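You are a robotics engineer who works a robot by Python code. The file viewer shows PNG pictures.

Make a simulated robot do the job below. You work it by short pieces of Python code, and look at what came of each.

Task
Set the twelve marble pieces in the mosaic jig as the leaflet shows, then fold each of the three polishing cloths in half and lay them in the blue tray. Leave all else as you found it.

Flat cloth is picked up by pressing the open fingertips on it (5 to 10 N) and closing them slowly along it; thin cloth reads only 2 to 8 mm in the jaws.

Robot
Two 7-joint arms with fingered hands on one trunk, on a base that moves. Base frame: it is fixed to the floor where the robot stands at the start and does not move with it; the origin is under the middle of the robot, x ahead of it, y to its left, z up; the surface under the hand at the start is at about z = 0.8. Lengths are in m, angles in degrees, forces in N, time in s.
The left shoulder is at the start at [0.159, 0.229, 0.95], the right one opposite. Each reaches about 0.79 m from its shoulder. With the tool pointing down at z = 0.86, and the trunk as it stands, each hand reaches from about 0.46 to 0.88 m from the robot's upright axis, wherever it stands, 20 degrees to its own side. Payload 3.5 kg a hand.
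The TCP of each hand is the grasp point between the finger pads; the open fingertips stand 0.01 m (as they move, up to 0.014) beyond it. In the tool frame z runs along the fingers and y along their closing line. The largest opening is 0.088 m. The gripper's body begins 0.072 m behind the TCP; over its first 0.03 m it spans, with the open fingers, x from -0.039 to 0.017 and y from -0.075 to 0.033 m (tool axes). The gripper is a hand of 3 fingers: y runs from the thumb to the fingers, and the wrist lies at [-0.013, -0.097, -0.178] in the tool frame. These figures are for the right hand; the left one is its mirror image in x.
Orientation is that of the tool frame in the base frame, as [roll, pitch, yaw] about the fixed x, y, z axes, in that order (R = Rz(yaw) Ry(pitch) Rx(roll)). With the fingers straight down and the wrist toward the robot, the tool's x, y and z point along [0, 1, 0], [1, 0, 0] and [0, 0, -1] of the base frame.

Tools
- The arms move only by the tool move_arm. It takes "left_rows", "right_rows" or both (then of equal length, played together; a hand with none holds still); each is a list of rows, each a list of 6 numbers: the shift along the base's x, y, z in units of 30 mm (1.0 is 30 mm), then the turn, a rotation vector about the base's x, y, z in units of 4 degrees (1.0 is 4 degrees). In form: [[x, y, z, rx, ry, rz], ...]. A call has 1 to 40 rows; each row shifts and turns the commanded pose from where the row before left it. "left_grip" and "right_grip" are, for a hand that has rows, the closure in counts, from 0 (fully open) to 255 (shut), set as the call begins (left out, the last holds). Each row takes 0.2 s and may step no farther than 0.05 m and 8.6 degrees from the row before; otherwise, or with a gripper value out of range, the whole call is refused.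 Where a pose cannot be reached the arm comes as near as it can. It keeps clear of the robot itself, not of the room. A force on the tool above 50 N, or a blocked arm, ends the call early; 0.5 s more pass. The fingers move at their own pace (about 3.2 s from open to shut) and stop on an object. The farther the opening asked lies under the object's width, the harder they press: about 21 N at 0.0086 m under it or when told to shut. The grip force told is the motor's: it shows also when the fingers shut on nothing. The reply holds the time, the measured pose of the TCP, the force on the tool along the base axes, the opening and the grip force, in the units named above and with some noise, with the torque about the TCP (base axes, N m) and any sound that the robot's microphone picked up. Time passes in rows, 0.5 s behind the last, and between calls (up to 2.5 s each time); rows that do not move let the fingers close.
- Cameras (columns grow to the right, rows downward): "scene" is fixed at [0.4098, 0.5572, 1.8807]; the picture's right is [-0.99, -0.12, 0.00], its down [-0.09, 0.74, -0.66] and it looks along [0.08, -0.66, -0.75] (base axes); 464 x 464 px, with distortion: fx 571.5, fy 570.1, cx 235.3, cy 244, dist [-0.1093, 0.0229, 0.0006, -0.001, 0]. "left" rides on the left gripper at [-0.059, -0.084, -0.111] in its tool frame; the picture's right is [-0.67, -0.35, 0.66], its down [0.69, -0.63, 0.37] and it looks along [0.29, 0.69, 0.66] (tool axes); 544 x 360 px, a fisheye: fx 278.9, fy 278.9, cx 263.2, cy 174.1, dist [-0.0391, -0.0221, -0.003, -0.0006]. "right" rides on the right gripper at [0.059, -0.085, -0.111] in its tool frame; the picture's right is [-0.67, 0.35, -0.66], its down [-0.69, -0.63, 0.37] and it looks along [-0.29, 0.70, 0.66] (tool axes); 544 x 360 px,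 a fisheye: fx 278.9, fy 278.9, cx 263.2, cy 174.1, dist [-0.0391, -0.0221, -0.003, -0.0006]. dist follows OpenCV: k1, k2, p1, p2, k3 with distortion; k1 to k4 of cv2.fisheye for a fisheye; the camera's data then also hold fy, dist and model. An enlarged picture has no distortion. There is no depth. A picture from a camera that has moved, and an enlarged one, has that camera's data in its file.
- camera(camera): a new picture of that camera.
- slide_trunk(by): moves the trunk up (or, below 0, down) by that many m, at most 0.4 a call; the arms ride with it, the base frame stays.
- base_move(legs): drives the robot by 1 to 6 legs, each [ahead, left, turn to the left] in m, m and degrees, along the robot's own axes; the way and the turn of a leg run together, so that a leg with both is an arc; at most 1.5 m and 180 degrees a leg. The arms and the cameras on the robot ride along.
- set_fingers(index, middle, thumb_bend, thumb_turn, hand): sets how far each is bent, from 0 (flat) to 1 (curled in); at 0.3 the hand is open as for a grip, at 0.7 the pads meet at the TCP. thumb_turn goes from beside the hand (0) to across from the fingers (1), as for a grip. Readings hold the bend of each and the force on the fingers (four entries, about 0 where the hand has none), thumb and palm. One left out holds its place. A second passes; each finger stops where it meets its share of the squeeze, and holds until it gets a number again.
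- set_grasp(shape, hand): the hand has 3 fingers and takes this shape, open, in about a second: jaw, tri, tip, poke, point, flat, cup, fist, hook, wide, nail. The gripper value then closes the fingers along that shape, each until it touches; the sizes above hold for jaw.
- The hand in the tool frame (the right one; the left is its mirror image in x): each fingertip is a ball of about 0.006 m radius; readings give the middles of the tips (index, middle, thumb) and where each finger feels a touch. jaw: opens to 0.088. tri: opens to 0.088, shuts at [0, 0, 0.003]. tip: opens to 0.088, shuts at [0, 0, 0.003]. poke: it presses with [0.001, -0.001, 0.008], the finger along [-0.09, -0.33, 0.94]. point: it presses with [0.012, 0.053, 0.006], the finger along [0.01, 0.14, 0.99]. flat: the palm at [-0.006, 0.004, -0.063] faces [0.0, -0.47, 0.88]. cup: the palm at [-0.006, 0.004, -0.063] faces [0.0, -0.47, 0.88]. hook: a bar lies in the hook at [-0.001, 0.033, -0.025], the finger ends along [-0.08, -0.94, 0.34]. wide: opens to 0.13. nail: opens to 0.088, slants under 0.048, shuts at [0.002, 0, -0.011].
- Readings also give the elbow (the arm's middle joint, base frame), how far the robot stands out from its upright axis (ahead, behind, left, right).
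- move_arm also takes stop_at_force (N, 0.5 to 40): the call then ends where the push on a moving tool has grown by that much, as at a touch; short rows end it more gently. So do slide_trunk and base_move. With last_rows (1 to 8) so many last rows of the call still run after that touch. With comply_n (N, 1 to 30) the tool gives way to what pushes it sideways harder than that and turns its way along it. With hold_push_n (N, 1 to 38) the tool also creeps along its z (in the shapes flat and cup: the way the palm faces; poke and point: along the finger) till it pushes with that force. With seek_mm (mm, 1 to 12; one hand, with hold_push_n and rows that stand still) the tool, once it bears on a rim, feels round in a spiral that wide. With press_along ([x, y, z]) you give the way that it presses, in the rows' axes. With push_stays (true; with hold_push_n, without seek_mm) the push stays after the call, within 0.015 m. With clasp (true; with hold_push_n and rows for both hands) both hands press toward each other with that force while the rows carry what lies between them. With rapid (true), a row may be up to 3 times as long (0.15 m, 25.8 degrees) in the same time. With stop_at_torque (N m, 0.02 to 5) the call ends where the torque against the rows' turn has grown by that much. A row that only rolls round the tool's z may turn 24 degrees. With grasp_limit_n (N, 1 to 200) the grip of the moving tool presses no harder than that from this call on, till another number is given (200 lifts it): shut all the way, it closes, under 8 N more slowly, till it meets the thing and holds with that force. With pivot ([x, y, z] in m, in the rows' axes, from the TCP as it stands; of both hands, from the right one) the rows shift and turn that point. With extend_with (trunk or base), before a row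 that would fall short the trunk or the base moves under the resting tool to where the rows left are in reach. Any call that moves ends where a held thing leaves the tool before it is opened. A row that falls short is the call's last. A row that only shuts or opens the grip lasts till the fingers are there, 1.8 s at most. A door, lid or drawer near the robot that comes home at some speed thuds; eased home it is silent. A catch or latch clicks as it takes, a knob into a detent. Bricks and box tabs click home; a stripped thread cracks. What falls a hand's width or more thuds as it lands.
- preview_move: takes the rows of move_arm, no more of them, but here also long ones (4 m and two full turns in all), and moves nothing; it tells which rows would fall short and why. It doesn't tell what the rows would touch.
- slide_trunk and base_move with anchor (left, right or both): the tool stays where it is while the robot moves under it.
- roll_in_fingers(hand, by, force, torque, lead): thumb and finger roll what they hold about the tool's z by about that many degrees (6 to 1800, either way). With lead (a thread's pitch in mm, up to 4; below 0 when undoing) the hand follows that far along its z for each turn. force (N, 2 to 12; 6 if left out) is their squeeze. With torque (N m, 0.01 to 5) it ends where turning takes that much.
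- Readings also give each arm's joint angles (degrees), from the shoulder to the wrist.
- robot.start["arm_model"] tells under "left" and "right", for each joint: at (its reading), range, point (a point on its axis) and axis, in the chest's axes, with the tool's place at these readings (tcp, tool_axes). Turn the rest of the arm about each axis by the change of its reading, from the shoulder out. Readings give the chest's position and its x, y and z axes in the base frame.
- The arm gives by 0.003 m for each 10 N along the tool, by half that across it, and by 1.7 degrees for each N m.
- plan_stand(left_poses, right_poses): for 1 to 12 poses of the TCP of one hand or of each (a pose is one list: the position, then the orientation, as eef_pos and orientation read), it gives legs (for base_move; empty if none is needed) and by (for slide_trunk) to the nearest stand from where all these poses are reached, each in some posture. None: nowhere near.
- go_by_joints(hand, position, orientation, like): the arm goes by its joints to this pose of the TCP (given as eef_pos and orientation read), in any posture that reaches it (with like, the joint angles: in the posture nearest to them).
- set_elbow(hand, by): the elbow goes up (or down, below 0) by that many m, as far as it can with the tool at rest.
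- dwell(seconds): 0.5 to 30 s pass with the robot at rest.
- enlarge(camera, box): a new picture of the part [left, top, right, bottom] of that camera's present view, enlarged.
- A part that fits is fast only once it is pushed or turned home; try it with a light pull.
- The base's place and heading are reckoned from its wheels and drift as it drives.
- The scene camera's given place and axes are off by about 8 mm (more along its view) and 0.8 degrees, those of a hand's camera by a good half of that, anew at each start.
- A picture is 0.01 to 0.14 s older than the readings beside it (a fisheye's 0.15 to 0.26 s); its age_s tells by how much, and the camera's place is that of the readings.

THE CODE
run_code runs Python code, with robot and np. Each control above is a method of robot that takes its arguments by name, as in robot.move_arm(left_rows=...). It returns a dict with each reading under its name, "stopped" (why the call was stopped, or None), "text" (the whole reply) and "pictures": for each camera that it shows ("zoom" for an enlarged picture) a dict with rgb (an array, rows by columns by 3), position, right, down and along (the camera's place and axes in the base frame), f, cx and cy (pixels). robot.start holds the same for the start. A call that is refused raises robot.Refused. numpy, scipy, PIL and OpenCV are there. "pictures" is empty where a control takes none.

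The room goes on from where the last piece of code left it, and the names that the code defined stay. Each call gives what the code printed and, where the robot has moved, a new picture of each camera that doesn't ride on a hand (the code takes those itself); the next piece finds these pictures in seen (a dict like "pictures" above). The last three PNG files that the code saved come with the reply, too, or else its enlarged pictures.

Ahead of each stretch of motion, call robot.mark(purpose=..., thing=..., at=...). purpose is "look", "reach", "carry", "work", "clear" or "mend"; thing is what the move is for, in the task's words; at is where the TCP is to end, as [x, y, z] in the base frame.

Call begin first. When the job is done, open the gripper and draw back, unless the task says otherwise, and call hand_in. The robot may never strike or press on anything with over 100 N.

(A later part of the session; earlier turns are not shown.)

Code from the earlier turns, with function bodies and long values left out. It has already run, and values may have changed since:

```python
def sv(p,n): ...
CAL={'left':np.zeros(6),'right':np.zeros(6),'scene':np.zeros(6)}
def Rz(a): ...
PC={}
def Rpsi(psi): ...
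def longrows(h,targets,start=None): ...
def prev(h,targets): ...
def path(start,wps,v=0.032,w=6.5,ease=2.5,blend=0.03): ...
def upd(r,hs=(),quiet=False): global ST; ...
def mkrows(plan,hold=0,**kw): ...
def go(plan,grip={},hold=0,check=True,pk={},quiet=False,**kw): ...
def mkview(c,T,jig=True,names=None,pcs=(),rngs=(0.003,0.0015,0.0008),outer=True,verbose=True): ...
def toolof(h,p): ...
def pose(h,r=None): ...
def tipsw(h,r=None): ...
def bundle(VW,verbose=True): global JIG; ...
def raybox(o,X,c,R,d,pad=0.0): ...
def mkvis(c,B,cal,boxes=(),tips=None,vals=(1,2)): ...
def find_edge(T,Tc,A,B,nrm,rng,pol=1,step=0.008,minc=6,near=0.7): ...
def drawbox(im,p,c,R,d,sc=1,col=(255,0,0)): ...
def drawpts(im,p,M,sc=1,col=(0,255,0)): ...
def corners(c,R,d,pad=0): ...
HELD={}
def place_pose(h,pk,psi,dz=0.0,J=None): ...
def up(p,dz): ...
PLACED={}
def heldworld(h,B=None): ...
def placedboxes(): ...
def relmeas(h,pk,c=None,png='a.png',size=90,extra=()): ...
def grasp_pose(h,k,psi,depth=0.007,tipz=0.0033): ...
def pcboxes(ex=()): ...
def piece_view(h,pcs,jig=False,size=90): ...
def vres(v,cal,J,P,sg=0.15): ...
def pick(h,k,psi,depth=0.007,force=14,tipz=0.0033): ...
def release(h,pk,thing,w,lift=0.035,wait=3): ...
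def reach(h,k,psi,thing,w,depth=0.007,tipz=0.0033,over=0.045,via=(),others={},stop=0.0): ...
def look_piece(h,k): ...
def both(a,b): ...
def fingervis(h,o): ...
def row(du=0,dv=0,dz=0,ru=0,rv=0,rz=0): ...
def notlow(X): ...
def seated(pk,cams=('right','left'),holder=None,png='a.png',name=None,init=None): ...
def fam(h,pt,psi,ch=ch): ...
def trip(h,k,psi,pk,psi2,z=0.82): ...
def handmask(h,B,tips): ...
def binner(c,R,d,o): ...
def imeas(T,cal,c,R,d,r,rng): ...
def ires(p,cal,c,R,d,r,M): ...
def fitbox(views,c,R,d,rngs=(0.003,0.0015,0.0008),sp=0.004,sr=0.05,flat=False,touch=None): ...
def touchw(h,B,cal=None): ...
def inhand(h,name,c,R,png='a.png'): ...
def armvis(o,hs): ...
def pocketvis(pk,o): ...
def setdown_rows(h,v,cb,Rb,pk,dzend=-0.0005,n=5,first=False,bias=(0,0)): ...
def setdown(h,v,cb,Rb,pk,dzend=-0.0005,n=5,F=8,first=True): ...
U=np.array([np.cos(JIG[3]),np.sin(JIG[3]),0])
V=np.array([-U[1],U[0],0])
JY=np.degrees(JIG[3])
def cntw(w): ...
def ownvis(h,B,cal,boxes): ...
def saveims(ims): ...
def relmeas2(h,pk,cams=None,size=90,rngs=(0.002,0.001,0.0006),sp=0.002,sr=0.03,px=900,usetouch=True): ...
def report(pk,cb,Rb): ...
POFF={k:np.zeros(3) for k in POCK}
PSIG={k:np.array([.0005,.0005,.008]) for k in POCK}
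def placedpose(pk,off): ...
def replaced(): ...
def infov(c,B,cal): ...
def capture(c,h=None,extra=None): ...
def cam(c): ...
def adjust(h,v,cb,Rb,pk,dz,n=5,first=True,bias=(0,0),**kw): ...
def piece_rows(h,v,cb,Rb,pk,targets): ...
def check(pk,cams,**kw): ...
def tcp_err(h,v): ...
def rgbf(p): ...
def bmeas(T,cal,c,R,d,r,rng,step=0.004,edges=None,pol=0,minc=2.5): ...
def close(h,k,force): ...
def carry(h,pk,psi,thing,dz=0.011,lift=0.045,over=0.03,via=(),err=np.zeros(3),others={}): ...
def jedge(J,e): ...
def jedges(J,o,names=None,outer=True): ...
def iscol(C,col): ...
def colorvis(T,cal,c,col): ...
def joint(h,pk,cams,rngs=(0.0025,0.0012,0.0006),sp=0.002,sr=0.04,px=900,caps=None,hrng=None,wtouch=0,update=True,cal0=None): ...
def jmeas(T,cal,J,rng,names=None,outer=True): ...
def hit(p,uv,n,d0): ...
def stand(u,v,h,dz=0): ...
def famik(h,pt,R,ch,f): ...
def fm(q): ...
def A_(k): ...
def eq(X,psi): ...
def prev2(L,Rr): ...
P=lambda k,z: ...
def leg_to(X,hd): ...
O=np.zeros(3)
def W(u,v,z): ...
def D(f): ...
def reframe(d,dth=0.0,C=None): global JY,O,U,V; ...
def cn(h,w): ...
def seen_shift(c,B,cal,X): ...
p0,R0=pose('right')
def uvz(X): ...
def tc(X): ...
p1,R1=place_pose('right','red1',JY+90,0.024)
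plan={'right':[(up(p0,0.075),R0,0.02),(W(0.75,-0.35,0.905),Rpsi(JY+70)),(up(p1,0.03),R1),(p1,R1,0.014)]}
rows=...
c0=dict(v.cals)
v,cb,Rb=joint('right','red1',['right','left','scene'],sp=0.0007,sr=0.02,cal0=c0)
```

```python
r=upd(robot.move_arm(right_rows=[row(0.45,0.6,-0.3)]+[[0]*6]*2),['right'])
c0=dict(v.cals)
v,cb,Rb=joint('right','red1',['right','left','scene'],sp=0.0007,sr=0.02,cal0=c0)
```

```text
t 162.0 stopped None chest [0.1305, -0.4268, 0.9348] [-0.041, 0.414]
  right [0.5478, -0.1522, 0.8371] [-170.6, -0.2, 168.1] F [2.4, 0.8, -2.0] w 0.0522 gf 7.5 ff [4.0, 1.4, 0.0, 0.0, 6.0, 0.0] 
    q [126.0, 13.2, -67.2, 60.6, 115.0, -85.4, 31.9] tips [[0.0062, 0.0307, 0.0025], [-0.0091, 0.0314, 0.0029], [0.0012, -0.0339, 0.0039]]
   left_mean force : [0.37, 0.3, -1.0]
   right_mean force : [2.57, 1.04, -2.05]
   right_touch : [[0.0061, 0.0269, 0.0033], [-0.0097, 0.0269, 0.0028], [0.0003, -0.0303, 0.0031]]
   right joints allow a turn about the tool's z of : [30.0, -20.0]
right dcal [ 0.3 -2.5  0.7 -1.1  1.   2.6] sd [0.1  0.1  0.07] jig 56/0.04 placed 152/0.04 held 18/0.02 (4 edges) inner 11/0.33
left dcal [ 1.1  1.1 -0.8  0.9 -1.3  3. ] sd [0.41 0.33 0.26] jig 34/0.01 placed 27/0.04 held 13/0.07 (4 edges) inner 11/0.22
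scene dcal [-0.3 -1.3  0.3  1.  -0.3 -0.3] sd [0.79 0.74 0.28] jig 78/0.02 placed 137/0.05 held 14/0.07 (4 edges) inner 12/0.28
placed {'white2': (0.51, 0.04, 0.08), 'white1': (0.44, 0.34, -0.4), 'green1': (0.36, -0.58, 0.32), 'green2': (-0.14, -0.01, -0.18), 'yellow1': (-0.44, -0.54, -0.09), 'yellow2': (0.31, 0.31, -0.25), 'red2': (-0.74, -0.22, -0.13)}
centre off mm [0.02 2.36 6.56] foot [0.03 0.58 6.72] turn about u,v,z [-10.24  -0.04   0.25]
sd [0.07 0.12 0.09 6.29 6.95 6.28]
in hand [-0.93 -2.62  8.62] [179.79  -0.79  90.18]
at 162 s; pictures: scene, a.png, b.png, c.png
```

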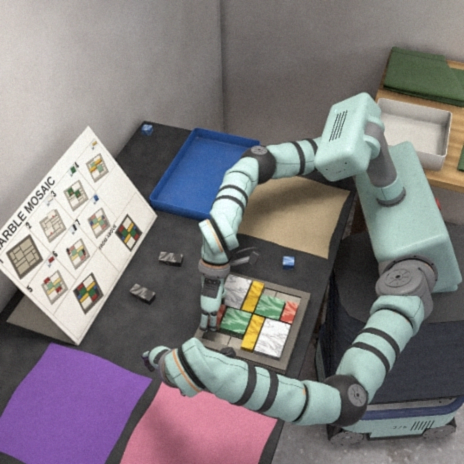

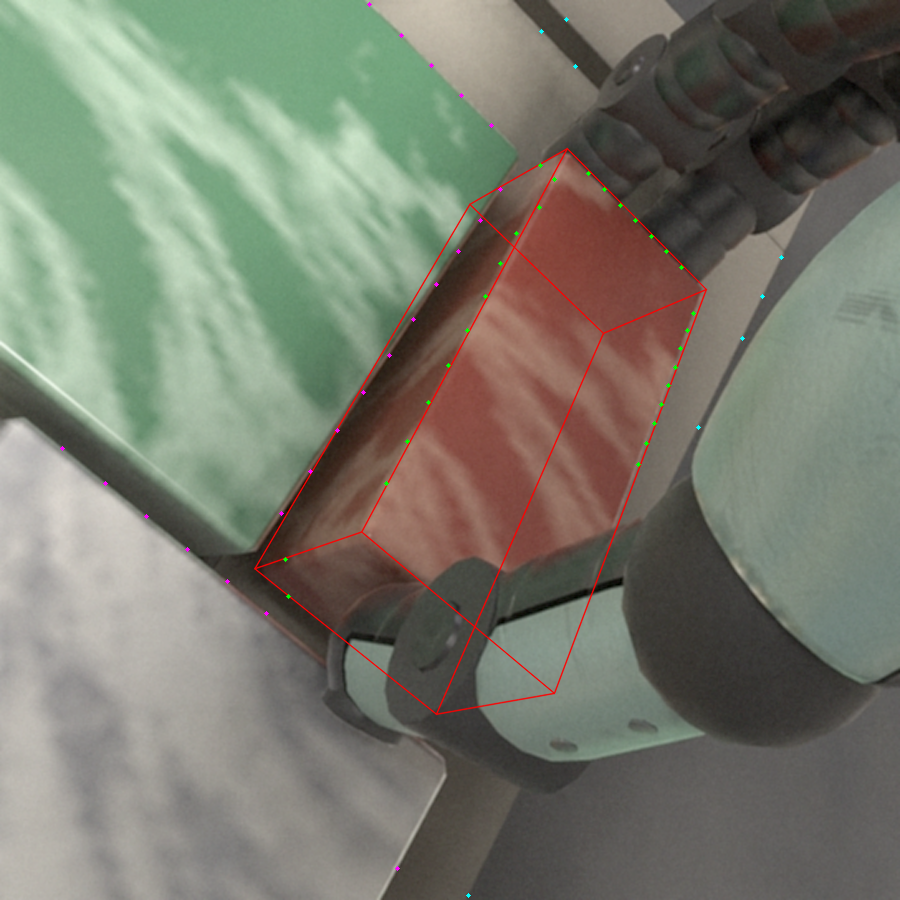

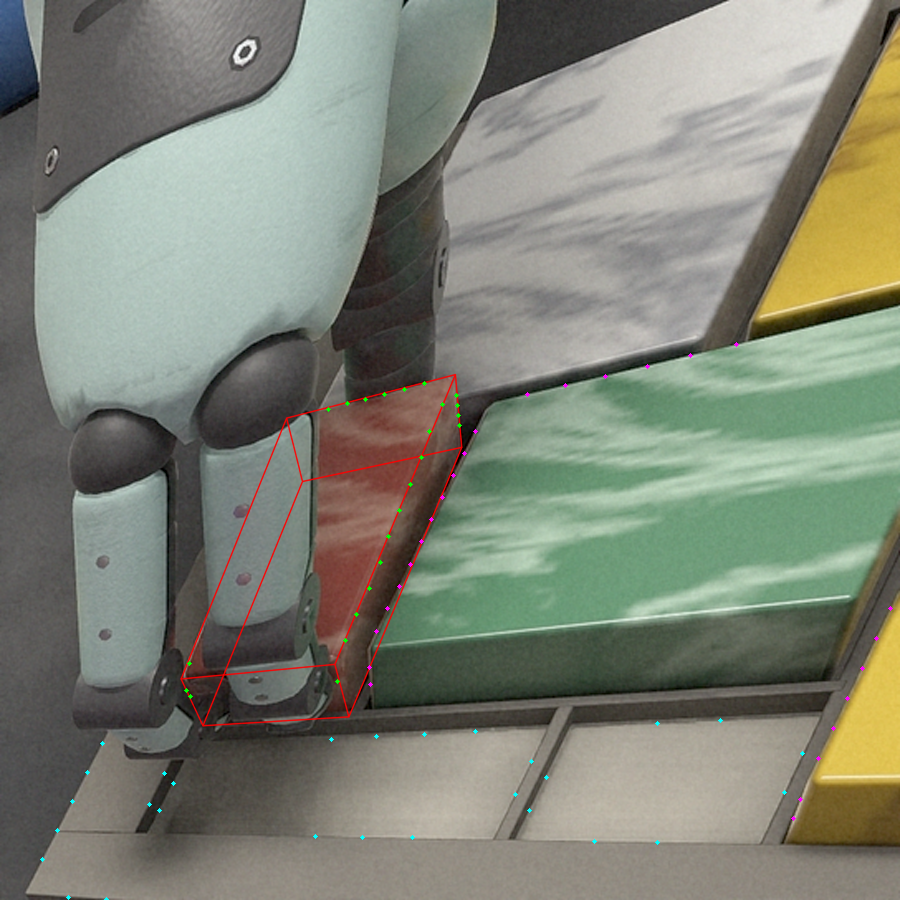

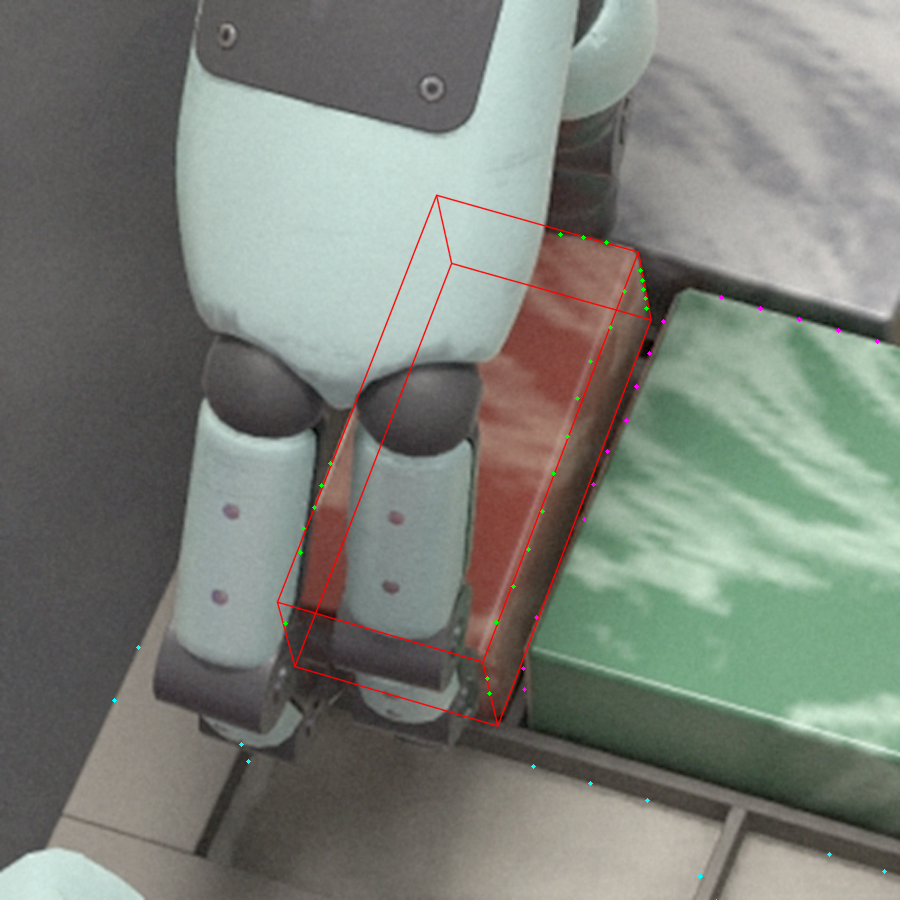

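```python
def letgo(h,pk,thing,w,lift=0.035,wait=3,R1=None):
    name=HELD[h][0]
    p0,R0=pose(h)
    robot.mark(purpose='clear',thing=thing,at=up(p0,lift).tolist())
    rows=[[0]*6]*wait+longrows(h,path((p0,R0),[(up(p0,lift),R0 if R1 is None else R1,0.02)],ease=1.5),(p0,R0))
    r=upd(robot.move_arm(**{h+'_rows':rows,h+'_grip':cn(h,w)}),[h])
    HELD.pop(h); PC.pop(name,None); PLACED[pk]=None; replaced()
    return r
r=letgo('right','red1','red marble piece',0.068)
print(r['text'][-300:])
check('red1',['right','left','scene'],cal0=dict(v.cals))
```

```text
t 164.6 stopped None chest [0.1305, -0.4267, 0.9348] [-0.041, 0.414]
  right [0.5481, -0.1514, 0.8722] [-170.6, -0.2, 168.1] F [1.1, -0.1, -1.0] w 0.0685 gf 0.0 ff [0.0, 0.1, 0.1, 0.0, 0.1, 0.0] 
    q [129.5, 12.8, -65.2, 57.1, 118.7, -89.3, 31.7] tips [[0.0046, 0.0399, 0.0035], [-0.0087, 0.0401, 0.0031], [0.0008, -0.0408, 0.0021]]
   right joints allow a turn about the tool's z of : [30.0, -20.0]
turn about the tool's z of: [30.0, -20.0]
trunk travel left (down, up): [-0.041, 0.414]
robot x, y, heading: [0.0275, -0.4462, 9.4]
stands out: [0.71, 0.25, 0.55, 0.3]
chest position: [0.1305, -0.4267, 0.9348]
chest axes: [[0.8862, 0.149, -0.4386], [-0.1668, 0.986, -0.0021], [0.4321, 0.075, 0.8987]]
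right dcal [-1.7 -1.7  3.  -0.6  1.8  2.7] sd [0.1  0.1  0.07] jig 78/0.03 placed 202/0.04
left dcal [ 1.2  1.3 -1.1  0.2 -0.5  3.7] sd [0.28 0.2  0.22] jig 52/0.02 placed 46/0.06
scene dcal [-0.7 -0.8  0.3  0.6 -0.6  0. ] sd [0.77 0.73 0.27] jig 82/0.04 placed 142/0.05
placed {'white2': (0.51, 0.06, 0.1), 'white1': (0.45, 0.34, -0.43), 'green1': (0.38, -0.6, 0.29), 'green2': (-0.15, -0.02, -0.19), 'yellow1': (-0.43, -0.54, -0.07), 'yellow2': (0.31, 0.34, -0.25), 'red2': (-0.72, -0.27, -0.14), 'red1': (-0.05, 0.63, 0.12)}
centre off mm [ 0.02  0.53 -0.11] foot [ 0.14  0.58 -0.11] turn about u,v,z [ 0.29 -0.71  0.31]
['20 pts 2 edges med 0.03 | inner 13 med 0.14', '16 pts 3 edges med 0.07 | inner 14 med 0.10', '4 pts 1 edges med 0.03 | inner 13 med 0.07'] [0.1 0.1 0.1 5.2 8.6 2.9]
at 165 s; pictures: scene, a.png, b.png, c.png
```

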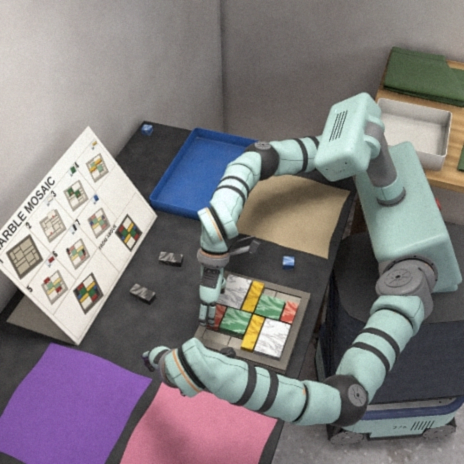

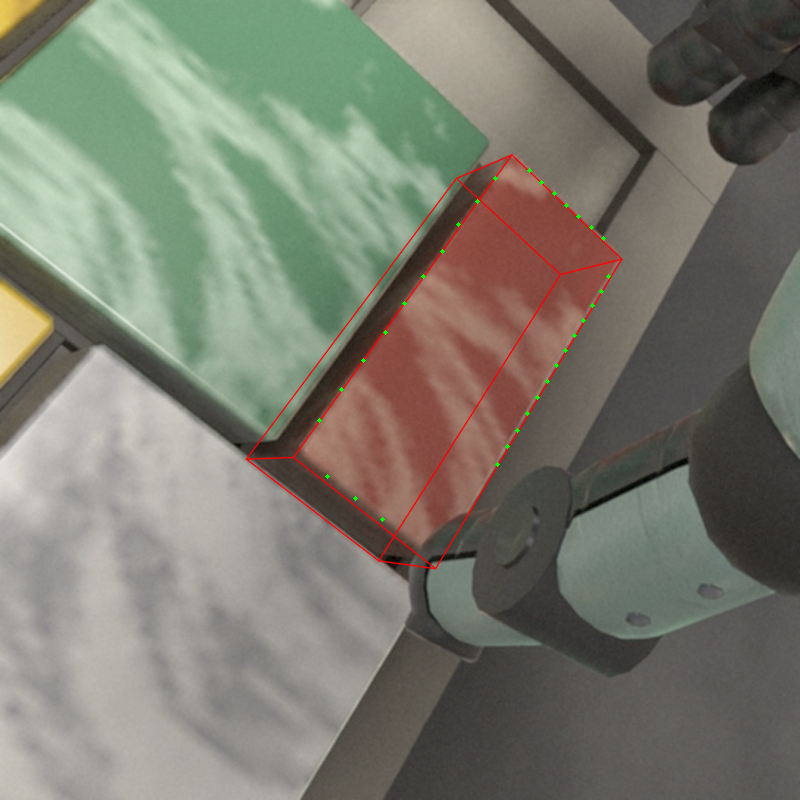

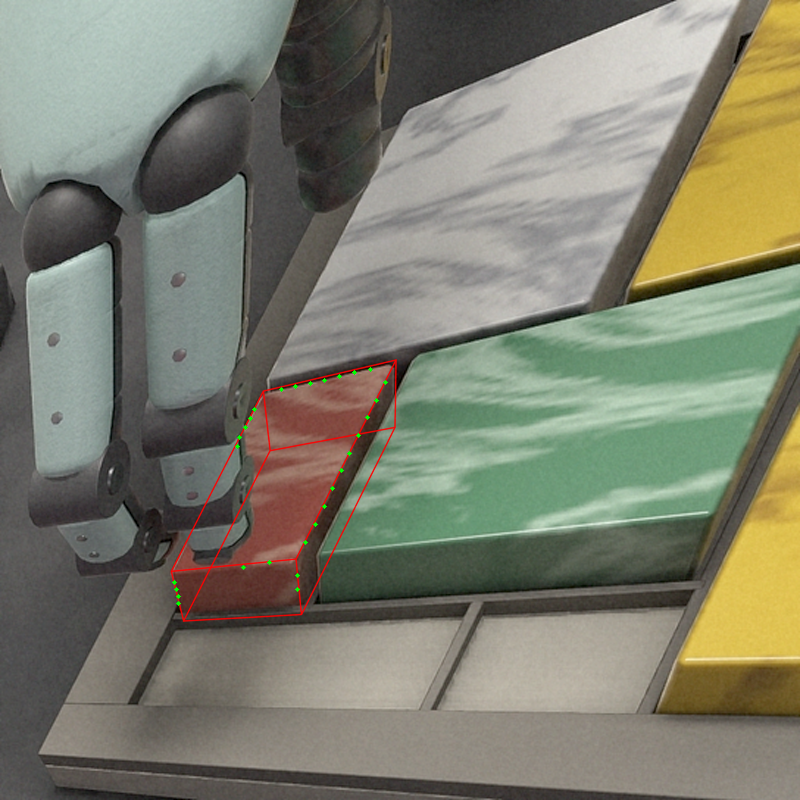

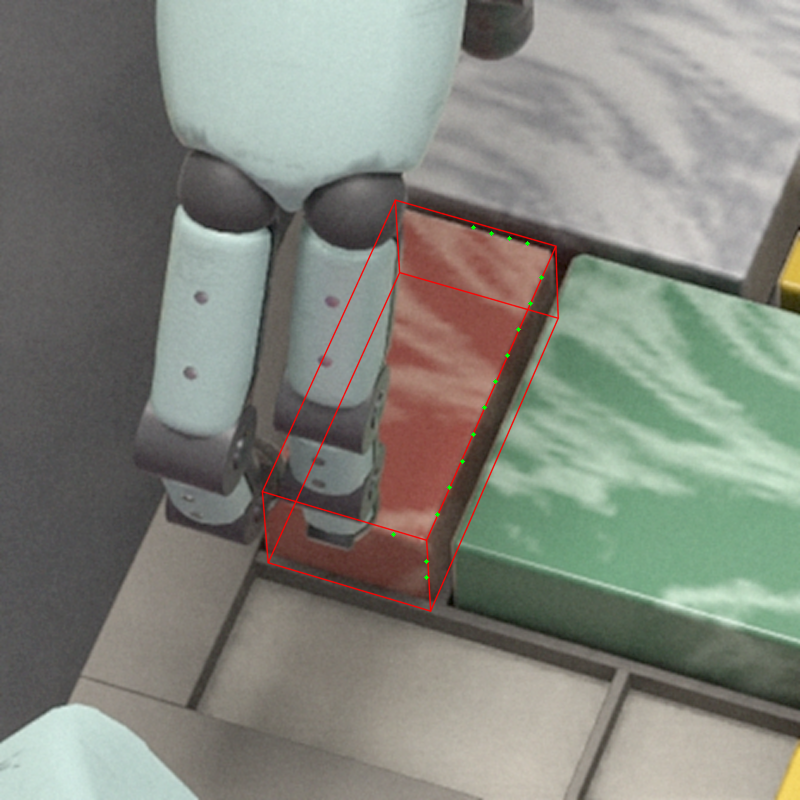

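```python
POFF['red1']=np.array([0,0.00055,0.003]); PSIG['red1']=np.array([0.0002,0.0002,0.004]); replaced()
pg,Rg=grasp_pose('right','blackB',A_('blackB'),0.0062,0.0035)
p0,R0=pose('right')
wp=[(up(pg,0.05),Rg),(up(pg,0.022),Rg,0.014),(up(pg,0.002),Rg,0.012)]
print(prev('right',path((p0,R0),wp)[:40])['text'])
HELD['right']=('blackB',np.array([-0.0012,-0.002,0.0075]),Rg.T@Rz(PC['blackB'][2]))
for psi in (JY+180,JY):
    p1,R1=place_pose('right','black2',psi,0.023)
    mid=(W(0.60,-0.17,0.885),Rpsi((psi+A_('blackB'))/2))
    t=prev('right',[(up(pg,0.05),Rg),(pg,Rg),(up(pg,0.05),Rg),(W(0.67,-0.165,0.88),Rpsi(A_('blackB')+(psi-A_('blackB'))*0.25)),mid,(W(0.52,-0.15,0.885),Rpsi(A_('blackB')+(psi-A_('blackB'))*0.75)),(up(p1,0.025),R1),(p1,R1),(up(p1,-0.023),R1)])['text']
    print(psi,t)
HELD.pop('right')
```

```text
every row is in reach
right fingertips at the last pose, as now bent (base frame): [[0.725, -0.316, 0.816], [0.725, -0.33, 0.817], [0.644, -0.318, 0.817]]
167.78329880580884 every row is in reach
right fingertips at the last pose, as now bent (base frame): [[0.349, -0.228, 0.826], [0.352, -0.214, 0.827], [0.43, -0.24, 0.827]]
-12.216701194191165 right hand would fall short: row 7, 8, 9 (row 7: the arm would meet the robot's body; short by 0.044 m and 1.0 degrees; the last pose is in reach with the trunk moved by 0.05 m; with extend_with the robot looks for a place from which the rows are in reach)
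right fingertips at the last pose, as now bent (base frame): [[0.434, -0.233, 0.826], [0.431, -0.247, 0.827], [0.354, -0.221, 0.827]]
at 165 s; pictures: scene
```

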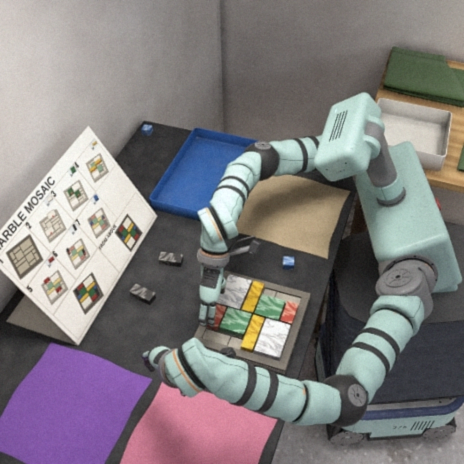

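```python
pg2,Rg2=grasp_pose('right','blackB',A_('blackB')+180,0.0062,0.0035)
wp2=[(up(pg2,0.05),Rg2),(up(pg2,0.022),Rg2,0.014),(up(pg2,0.002),Rg2,0.012)]
print(prev('right',path((p0,R0),wp2)[:40])['text'])
print(len(path((p0,R0),wp2)),len(path((p0,R0),wp)))
```

```text
right hand would fall short: row 10, 11, 12, 13, 14, 15, 16, 17 (row 10: the arm is stretched; short by 0.013 m and 6.0 degrees; no clear posture reaches the last pose from here; it does with the base 0.2 m ahead and 0.0 to the left; with extend_with the robot looks for a place from which the rows are in reach)
right fingertips at the last pose, as now bent (base frame): [[0.644, -0.325, 0.815], [0.645, -0.311, 0.816], [0.725, -0.323, 0.816]]
22 19
at 165 s; pictures: scene
```

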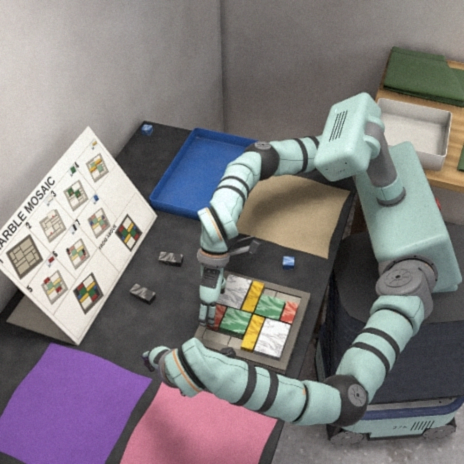

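```python
robot.mark(purpose='reach',thing='black marble piece',at=pg.tolist())
wp=[(up(pg,0.05),Rg),(up(pg,0.022),Rg,0.014),(up(pg,0.003),Rg,0.012)]
r=go({'right':wp},{'right':cn('right',0.070)},hold=4)
print((pose('right')[0]-up(pg,0.003))*1000)
look_piece('right','blackB'); sv(cam('right'),'a.png')
```

```text
t 169.3 stopped None chest [0.1304, -0.4272, 0.9353] [-0.041, 0.414]
  right [0.6858, -0.3195, 0.8202] [179.9, 0.1, 88.0] F [0.6, -1.7, -0.9] w 0.0693 gf 0.0 ff [0.0, 0.0, 0.0, 0.0, 0.1, 0.1] 
    q [134.0, 36.0, -94.6, 82.3, 102.2, -91.8, 117.5] tips [[0.0046, 0.0399, 0.0035], [-0.0087, 0.0401, 0.0024], [0.0008, -0.0408, 0.0021]]
   left_mean force : [0.3, 0.73, -0.95]
   right_mean force : [0.69, -1.54, -0.94]
   right joints allow a turn about the tool's z of : [50.0, -130.0]
[-0.23539058 -0.93296413 -0.56226456]
piece in tool frame [-1.1 -1.3  9.5] eul [-0.5  0.1 -3. ] tool [1.80e+02 1.00e-01 8.79e+01] ['42 pts 5 edges med 0.06 | inner 14 med 0.24'] [0.2 0.2 0.3 8.8 9.5 3.8]
at 169 s; pictures: scene, a.png
```

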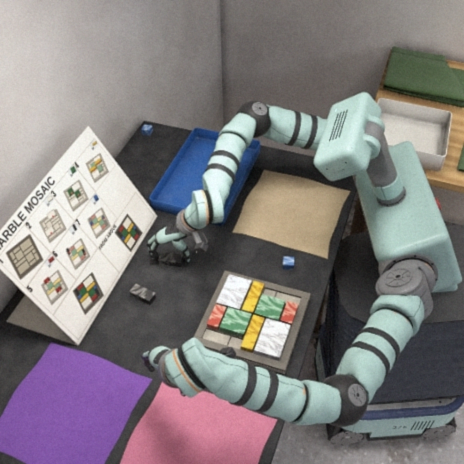

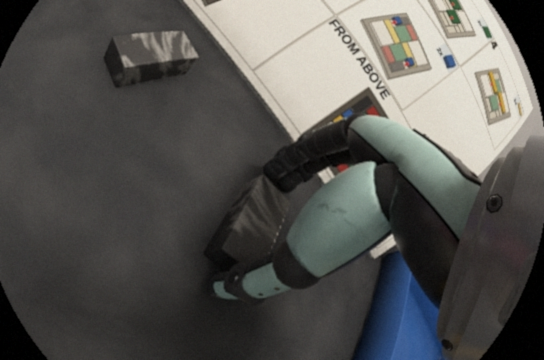

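```python
p0,R0=pose('right')
PC['blackB']=np.r_[(p0+R0@np.array([-0.0011,-0.0013,0.0095]))[:2],np.radians(-3.0)]
r=upd(robot.move_arm(right_rows=[[0,0,-0.0017/0.03,0,0,-0.9/4]]),['right'])
close('right','blackB',7)
p0,R0=pose('right')
psi=JY+180
p1,R1=place_pose('right','black2',psi,0.022)
a0=A_('blackB')
wp=[(up(p0,0.045),R0,0.018),(W(0.60,-0.175,0.885),Rpsi((psi+a0)/2)),(up(p1,0.025),R1),(p1,R1,0.014)]
rows=mkrows({'right':wp},4,w=8.0); print(len(rows['right_rows']))
print(robot.preview_move(right_rows=rows['right_rows'][:40])['text'])
```

```text
t 169.8 stopped None chest [0.1304, -0.4271, 0.9353] [-0.041, 0.414]
  right [0.6852, -0.3196, 0.8191] [179.9, 0.2, 87.0] F [1.6, 0.9, 0.1] w 0.0693 gf 0.1 ff [0.0, 0.0, 0.0, 0.1, 0.0, 0.0] 
    q [134.2, 35.6, -94.9, 82.1, 102.7, -92.3, 118.7] tips [[0.0046, 0.0399, 0.0035], [-0.0087, 0.0401, 0.0024], [0.0008, -0.0408, 0.0021]]
   right joints allow a turn about the tool's z of : [50.0, -130.0]
t 171.2 stopped None chest [0.1304, -0.4272, 0.9353] [-0.041, 0.414]
  right [0.685, -0.3197, 0.819] [180.0, 0.2, 87.0] F [1.3, 1.0, -0.2] w 0.0536 gf 6.8 ff [3.3, 2.2, 0.1, 0.0, 6.0, 0.0] 
    q [134.2, 35.6, -94.9, 82.1, 102.7, -92.3, 118.7] tips [[0.0054, 0.0326, 0.0026], [-0.0098, 0.033, 0.0032], [-0.0004, -0.0318, 0.0028]]
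   left_mean force : [0.3, 0.73, -0.98]
   right_mean force : [1.49, 0.97, -0.16]
   right_touch : [[0.0051, 0.029, 0.0037], [-0.0087, 0.0286, 0.0044], [-0.0001, -0.0278, 0.0029]]
   right joints allow a turn about the tool's z of : [50.0, -130.0]
in hand [-1.3 -0.2  9.8] world eul [-0.04  0.13 -3.52] c [ 0.6847 -0.3219  0.8089] ['39 pts 4 edges med 0.06 | inner 10 med 0.27', 'touch [ 0.7  0.4 -0.7]'] sd [0.2 0.1 0.2 3.7 3.9 2.7]
33
every row is in reach
right fingertips at the last pose, as now bent (base frame): [[0.358, -0.228, 0.852], [0.361, -0.214, 0.85], [0.423, -0.237, 0.851]]
at 171 s; pictures: scene, a.png
```

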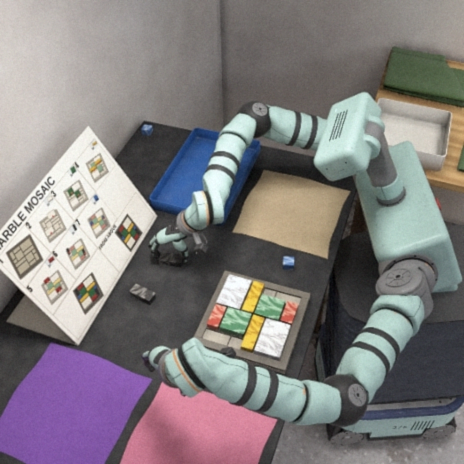

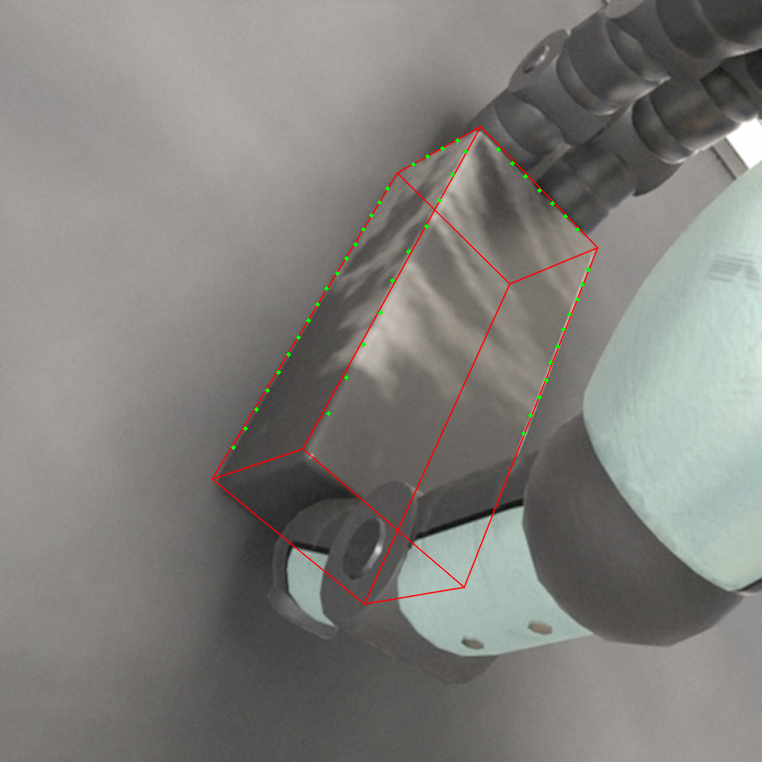

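```python
robot.mark(purpose='carry',thing='black marble piece',at=up(p1,-0.022).tolist())
r=go({'right':wp},hold=4,pk=dict(w=8.0))
print('off',(pose('right')[0]-p1)*1000)
v,cb,Rb=joint('right','black2',['right','scene'],rngs=(0.004,0.002,0.001,0.0006),sp=0.0008,sr=0.02)
```

```text
t 177.9 stopped None chest [0.1302, -0.4268, 0.9353] [-0.041, 0.414]
  right [0.3916, -0.2302, 0.8545] [179.6, -0.4, -101.9] F [0.8, -0.9, -1.5] w 0.0524 gf 7.4 ff [4.0, 2.5, 0.0, 0.0, 6.5, 0.0] 
    q [119.0, 14.2, -57.5, 78.2, 158.9, -111.9, -26.9] tips [[0.0047, 0.0331, 0.0047], [-0.0092, 0.0329, 0.0028], [-0.0004, -0.0318, 0.0028]]
   left_mean force : [0.5, 0.63, -1.1]
   right_mean force : [0.76, -0.86, -1.54]
   right_touch : [[0.0043, 0.0289, 0.0032], [-0.0092, 0.0287, 0.0028], [-0.0003, -0.0291, 0.0029]]
   right joints allow a turn about the tool's z of : [130.0, -10.0]
off [-0.32206789  1.45528102  0.19720277]
right dcal [ 2.2 -1.1  1.6 -1.6  0.8  2.7] sd [0.23 0.22 0.17] jig 33/0.03 placed 58/0.09 held 31/0.07 (5 edges) inner 13/0.13
scene dcal [-0.1 -0.6 -0.   0.4 -0.1 -0.1] sd [0.79 0.68 0.2 ] jig 74/0.01 placed 176/0.04 held 39/0.18 (5 edges) inner 11/0.34
placed {'white2': (0.46, 0.13, 0.11), 'white1': (0.42, 0.36, -0.39), 'green1': (0.34, -0.54, 0.32), 'green2': (-0.07, -0.04, -0.19), 'yellow1': (-0.32, -0.55, -0.07), 'yellow2': (0.32, 0.35, -0.25), 'red2': (-0.8, -0.27, -0.13), 'red1': (-0.1, 0.64, 0.14)}
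centre off mm [-3.23  2.47 23.16] foot [-3.3   2.43 23.16] turn about u,v,z [-0.23  0.41  0.19]
sd [0.1  0.07 0.16 4.73 9.14 8.85]
in hand [-1.53 -0.31  9.66] [ 1.7981e+02 -3.0000e-02  9.0280e+01]
at 178 s; pictures: scene, a.png, b.png
```

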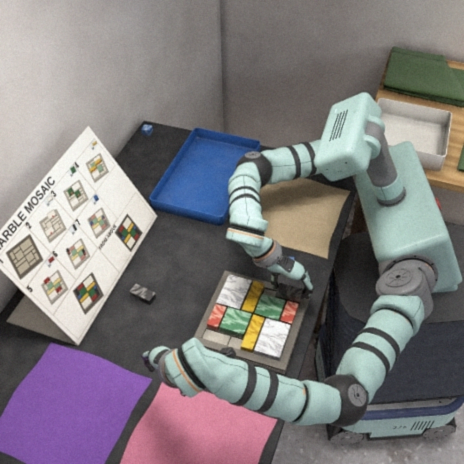

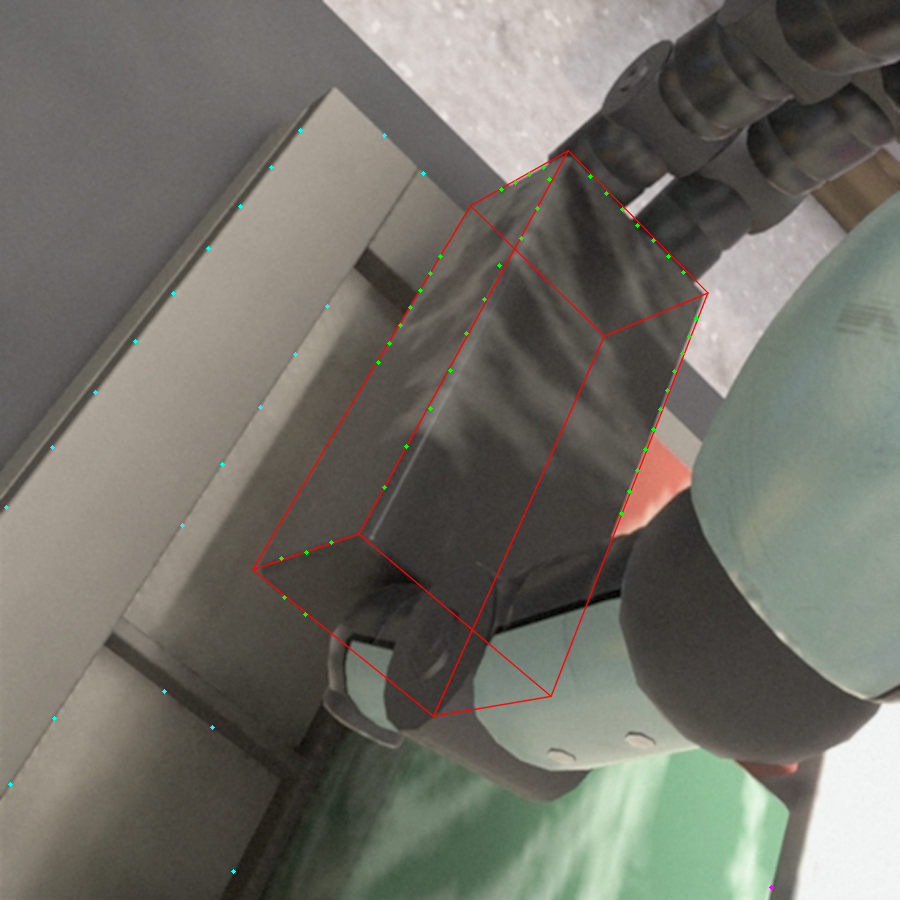

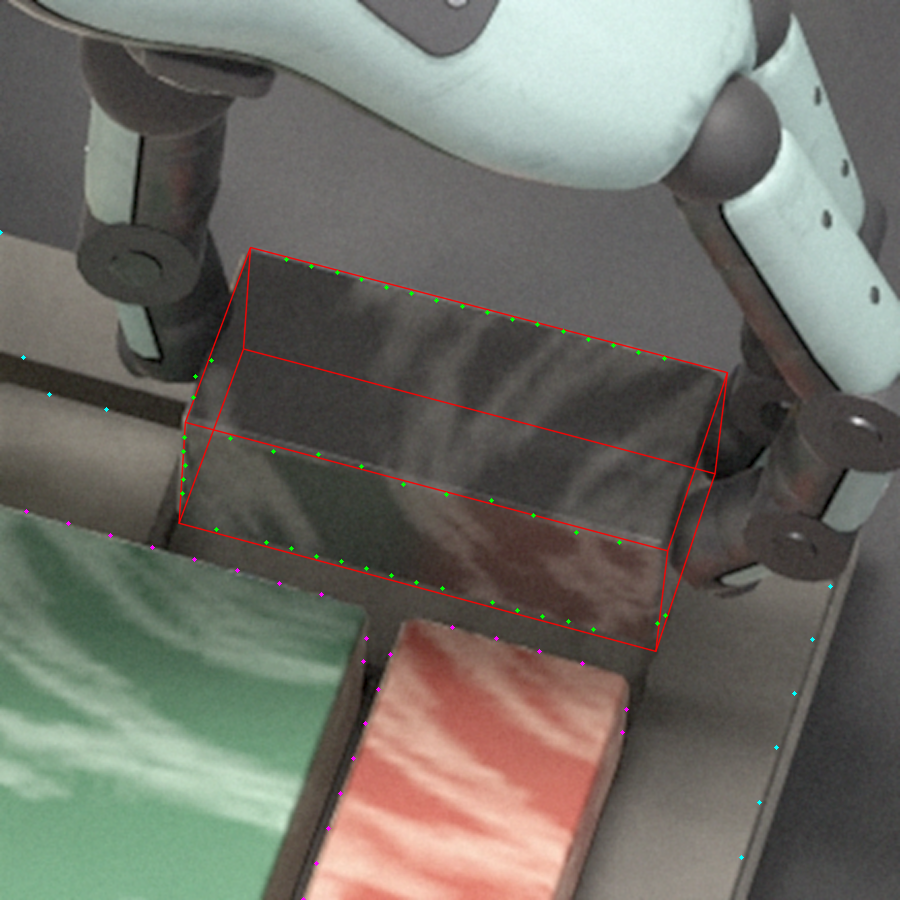

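```python
rows=piece_rows('right',v,cb,Rb,'black2',[(0,0,21.0,0,0,0,2),(0,0,7.5,0,0,0,4)])
r=upd(robot.move_arm(right_rows=rows+[[0]*6]*4),['right'])
v,cb,Rb=joint('right','black2',['right','scene'],sp=0.0007,sr=0.02,cal0=dict(v.cals))
```

```text
step mm [ 3.14 -2.52 -2.17] turn [ 0.23 -0.41 -0.19]
step mm [-0.00e+00 -1.00e-02 -1.35e+01] turn [0. 0. 0.]
t 180.0 stopped None chest [0.1299, -0.4268, 0.9361] [-0.041, 0.414]
  right [0.3943, -0.2335, 0.8389] [179.9, 0.1, -101.9] F [2.1, 0.3, -0.1] w 0.0524 gf 7.0 ff [4.0, 2.5, 0.1, 0.0, 6.5, 0.0] 
    q [117.2, 15.1, -58.8, 80.1, 156.5, -109.7, -29.0] tips [[0.0047, 0.0331, 0.0047], [-0.0092, 0.0329, 0.0028], [-0.0004, -0.0318, 0.0028]]
   left_mean force : [-0.24, 1.24, -0.53]
   right_mean force : [2.02, 0.3, -0.11]
   right_touch : [[0.0052, 0.0285, 0.0024], [-0.01, 0.0286, 0.0024], [-0.0003, -0.0287, 0.0028]]
   right joints allow a turn about the tool's z of : [140.0, -10.0]
right dcal [ 2.1 -1.3  1.8 -0.7  1.   3.3] sd [0.23 0.2  0.14] jig 27/0.02 placed 46/0.10 held 35/0.06 (4 edges) inner 13/0.21
scene dcal [-0.1 -0.7  0.1  0.5 -0.   0.1] sd [0.8  0.68 0.2 ] jig 71/0.02 placed 175/0.04 held 21/0.02 (3 edges) inner 10/0.09
placed {'white2': (0.43, 0.2, 0.16), 'white1': (0.43, 0.37, -0.38), 'green1': (0.34, -0.53, 0.31), 'green2': (-0.06, -0.04, -0.23), 'yellow1': (-0.29, -0.58, -0.11), 'yellow2': (0.33, 0.37, -0.25), 'red2': (-0.83, -0.3, -0.14), 'red1': (-0.12, 0.66, 0.13)}
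centre off mm [ 0.08 -0.22  7.53] foot [ 0.06 -0.08  7.53] turn about u,v,z [0.79 0.11 0.42]
sd [0.07 0.08 0.15 4.47 8.57 7.62]
in hand [-1.43 -0.28  9.51] [1.794e+02 1.000e-02 9.005e+01]
at 180 s; pictures: scene, a.png, b.png
```

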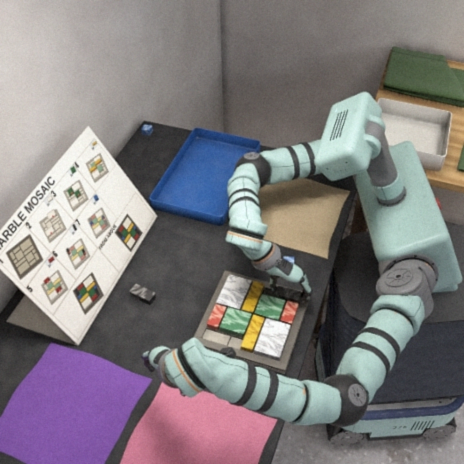

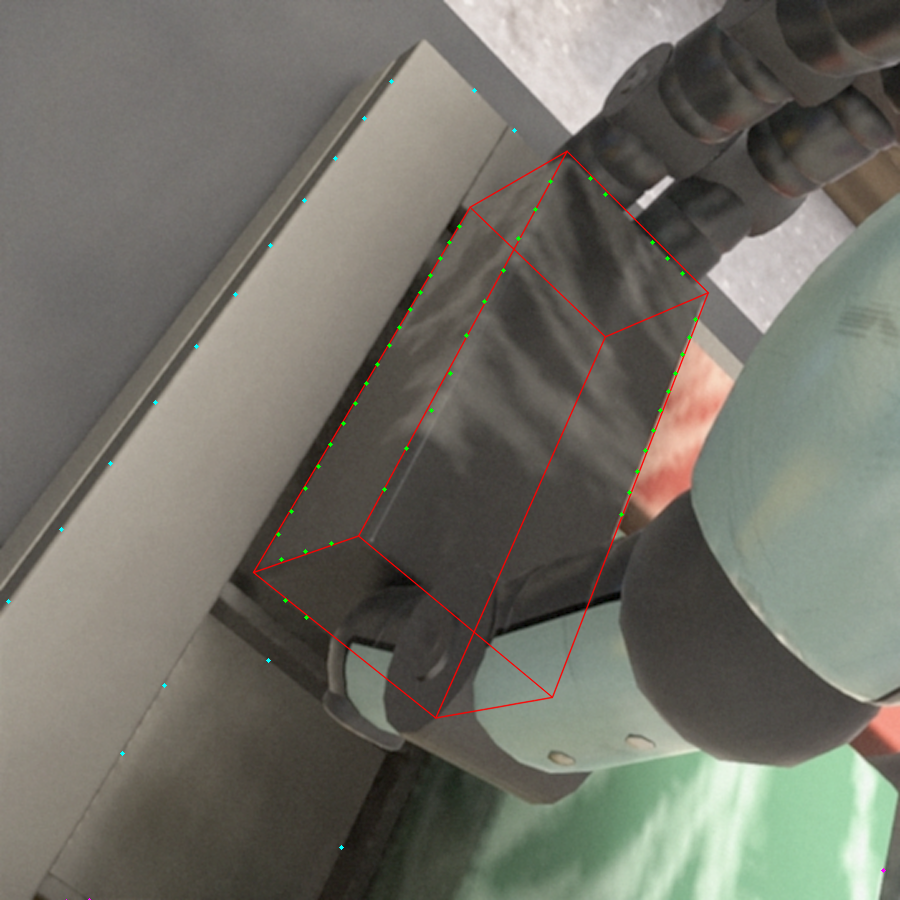

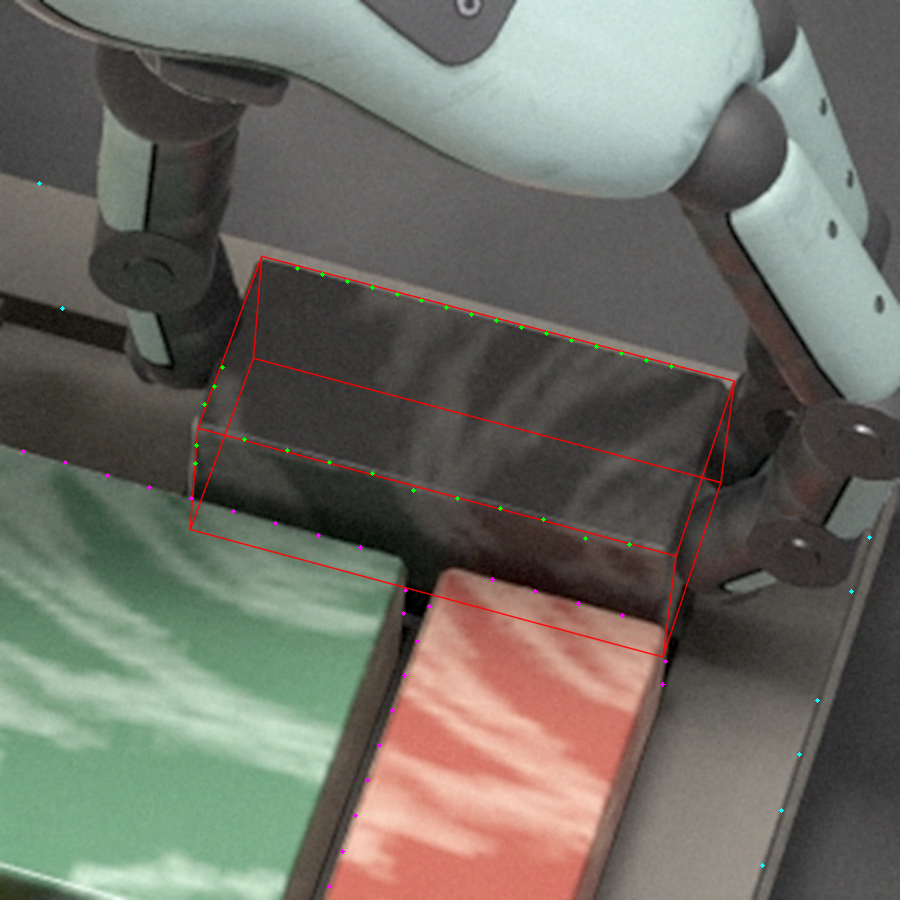

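```python
rows=piece_rows('right',v,cb,Rb,'black2',[(-0.15,0,6.5,0.2,0,0.1,1),(-0.15,0,0.0,0.2,0,0.1,4)])
r=upd(robot.move_arm(right_rows=rows+[[0]*6]*3,stop_at_force=7),['right'])
v,cb,Rb=joint('right','black2',['right','scene'],sp=0.001,sr=0.03,cal0=dict(v.cals))
```

```text
step mm [-0.26  0.28 -1.02] turn [-0.59 -0.11 -0.32]
step mm [-0.01 -0.01 -6.5 ] turn [0. 0. 0.]
t 181.8 stopped None chest [0.1299, -0.4268, 0.9361] [-0.041, 0.414]
  right [0.3936, -0.2326, 0.8315] [180.0, -0.4, -102.4] F [2.4, 0.6, -1.7] w 0.0524 gf 6.8 ff [4.0, 2.5, 0.0, 0.0, 6.4, 0.1] 
    q [116.6, 14.7, -59.3, 80.1, 155.6, -109.2, -28.8] tips [[0.0047, 0.0331, 0.0047], [-0.0092, 0.0329, 0.0028], [-0.0004, -0.0318, 0.0028]]
   left_mean force : [-0.22, 1.24, -0.51]
   right_mean force : [2.38, 0.58, -1.79]
   right_touch : [[0.0048, 0.0284, 0.0023], [-0.0092, 0.0291, 0.0033], [-0.0003, -0.0279, 0.0031]]
   right joints allow a turn about the tool's z of : [140.0, -10.0]
right dcal [ 2.1 -1.1  1.8 -0.6  1.5  3. ] sd [0.23 0.19 0.13] jig 25/0.01 placed 38/0.10 held 22/0.04 (3 edges) inner 12/0.48
scene dcal [-0.5 -0.8 -0.2  0.6 -0.4  0.2] sd [0.72 0.69 0.21] jig 71/0.03 placed 177/0.03 held 19/0.03 (2 edges) inner 10/0.20
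placed {'white2': (0.41, 0.2, 0.17), 'white1': (0.43, 0.36, -0.38), 'green1': (0.33, -0.53, 0.32), 'green2': (-0.05, -0.07, -0.25), 'yellow1': (-0.23, -0.6, -0.09), 'yellow2': (0.31, 0.38, -0.18), 'red2': (-0.78, -0.35, -0.12), 'red1': (-0.12, 0.68, 0.11)}
centre off mm [-0.15  0.55  0.39] foot [-0.11  0.52  0.39] turn about u,v,z [-0.18 -0.27  0.13]
sd [ 0.12  0.08  0.15  5.5  10.69 10.72]
in hand [-1.55 -0.79  9.21] [179.79  -0.22  89.83]
at 182 s; pictures: scene, a.png, b.png
```

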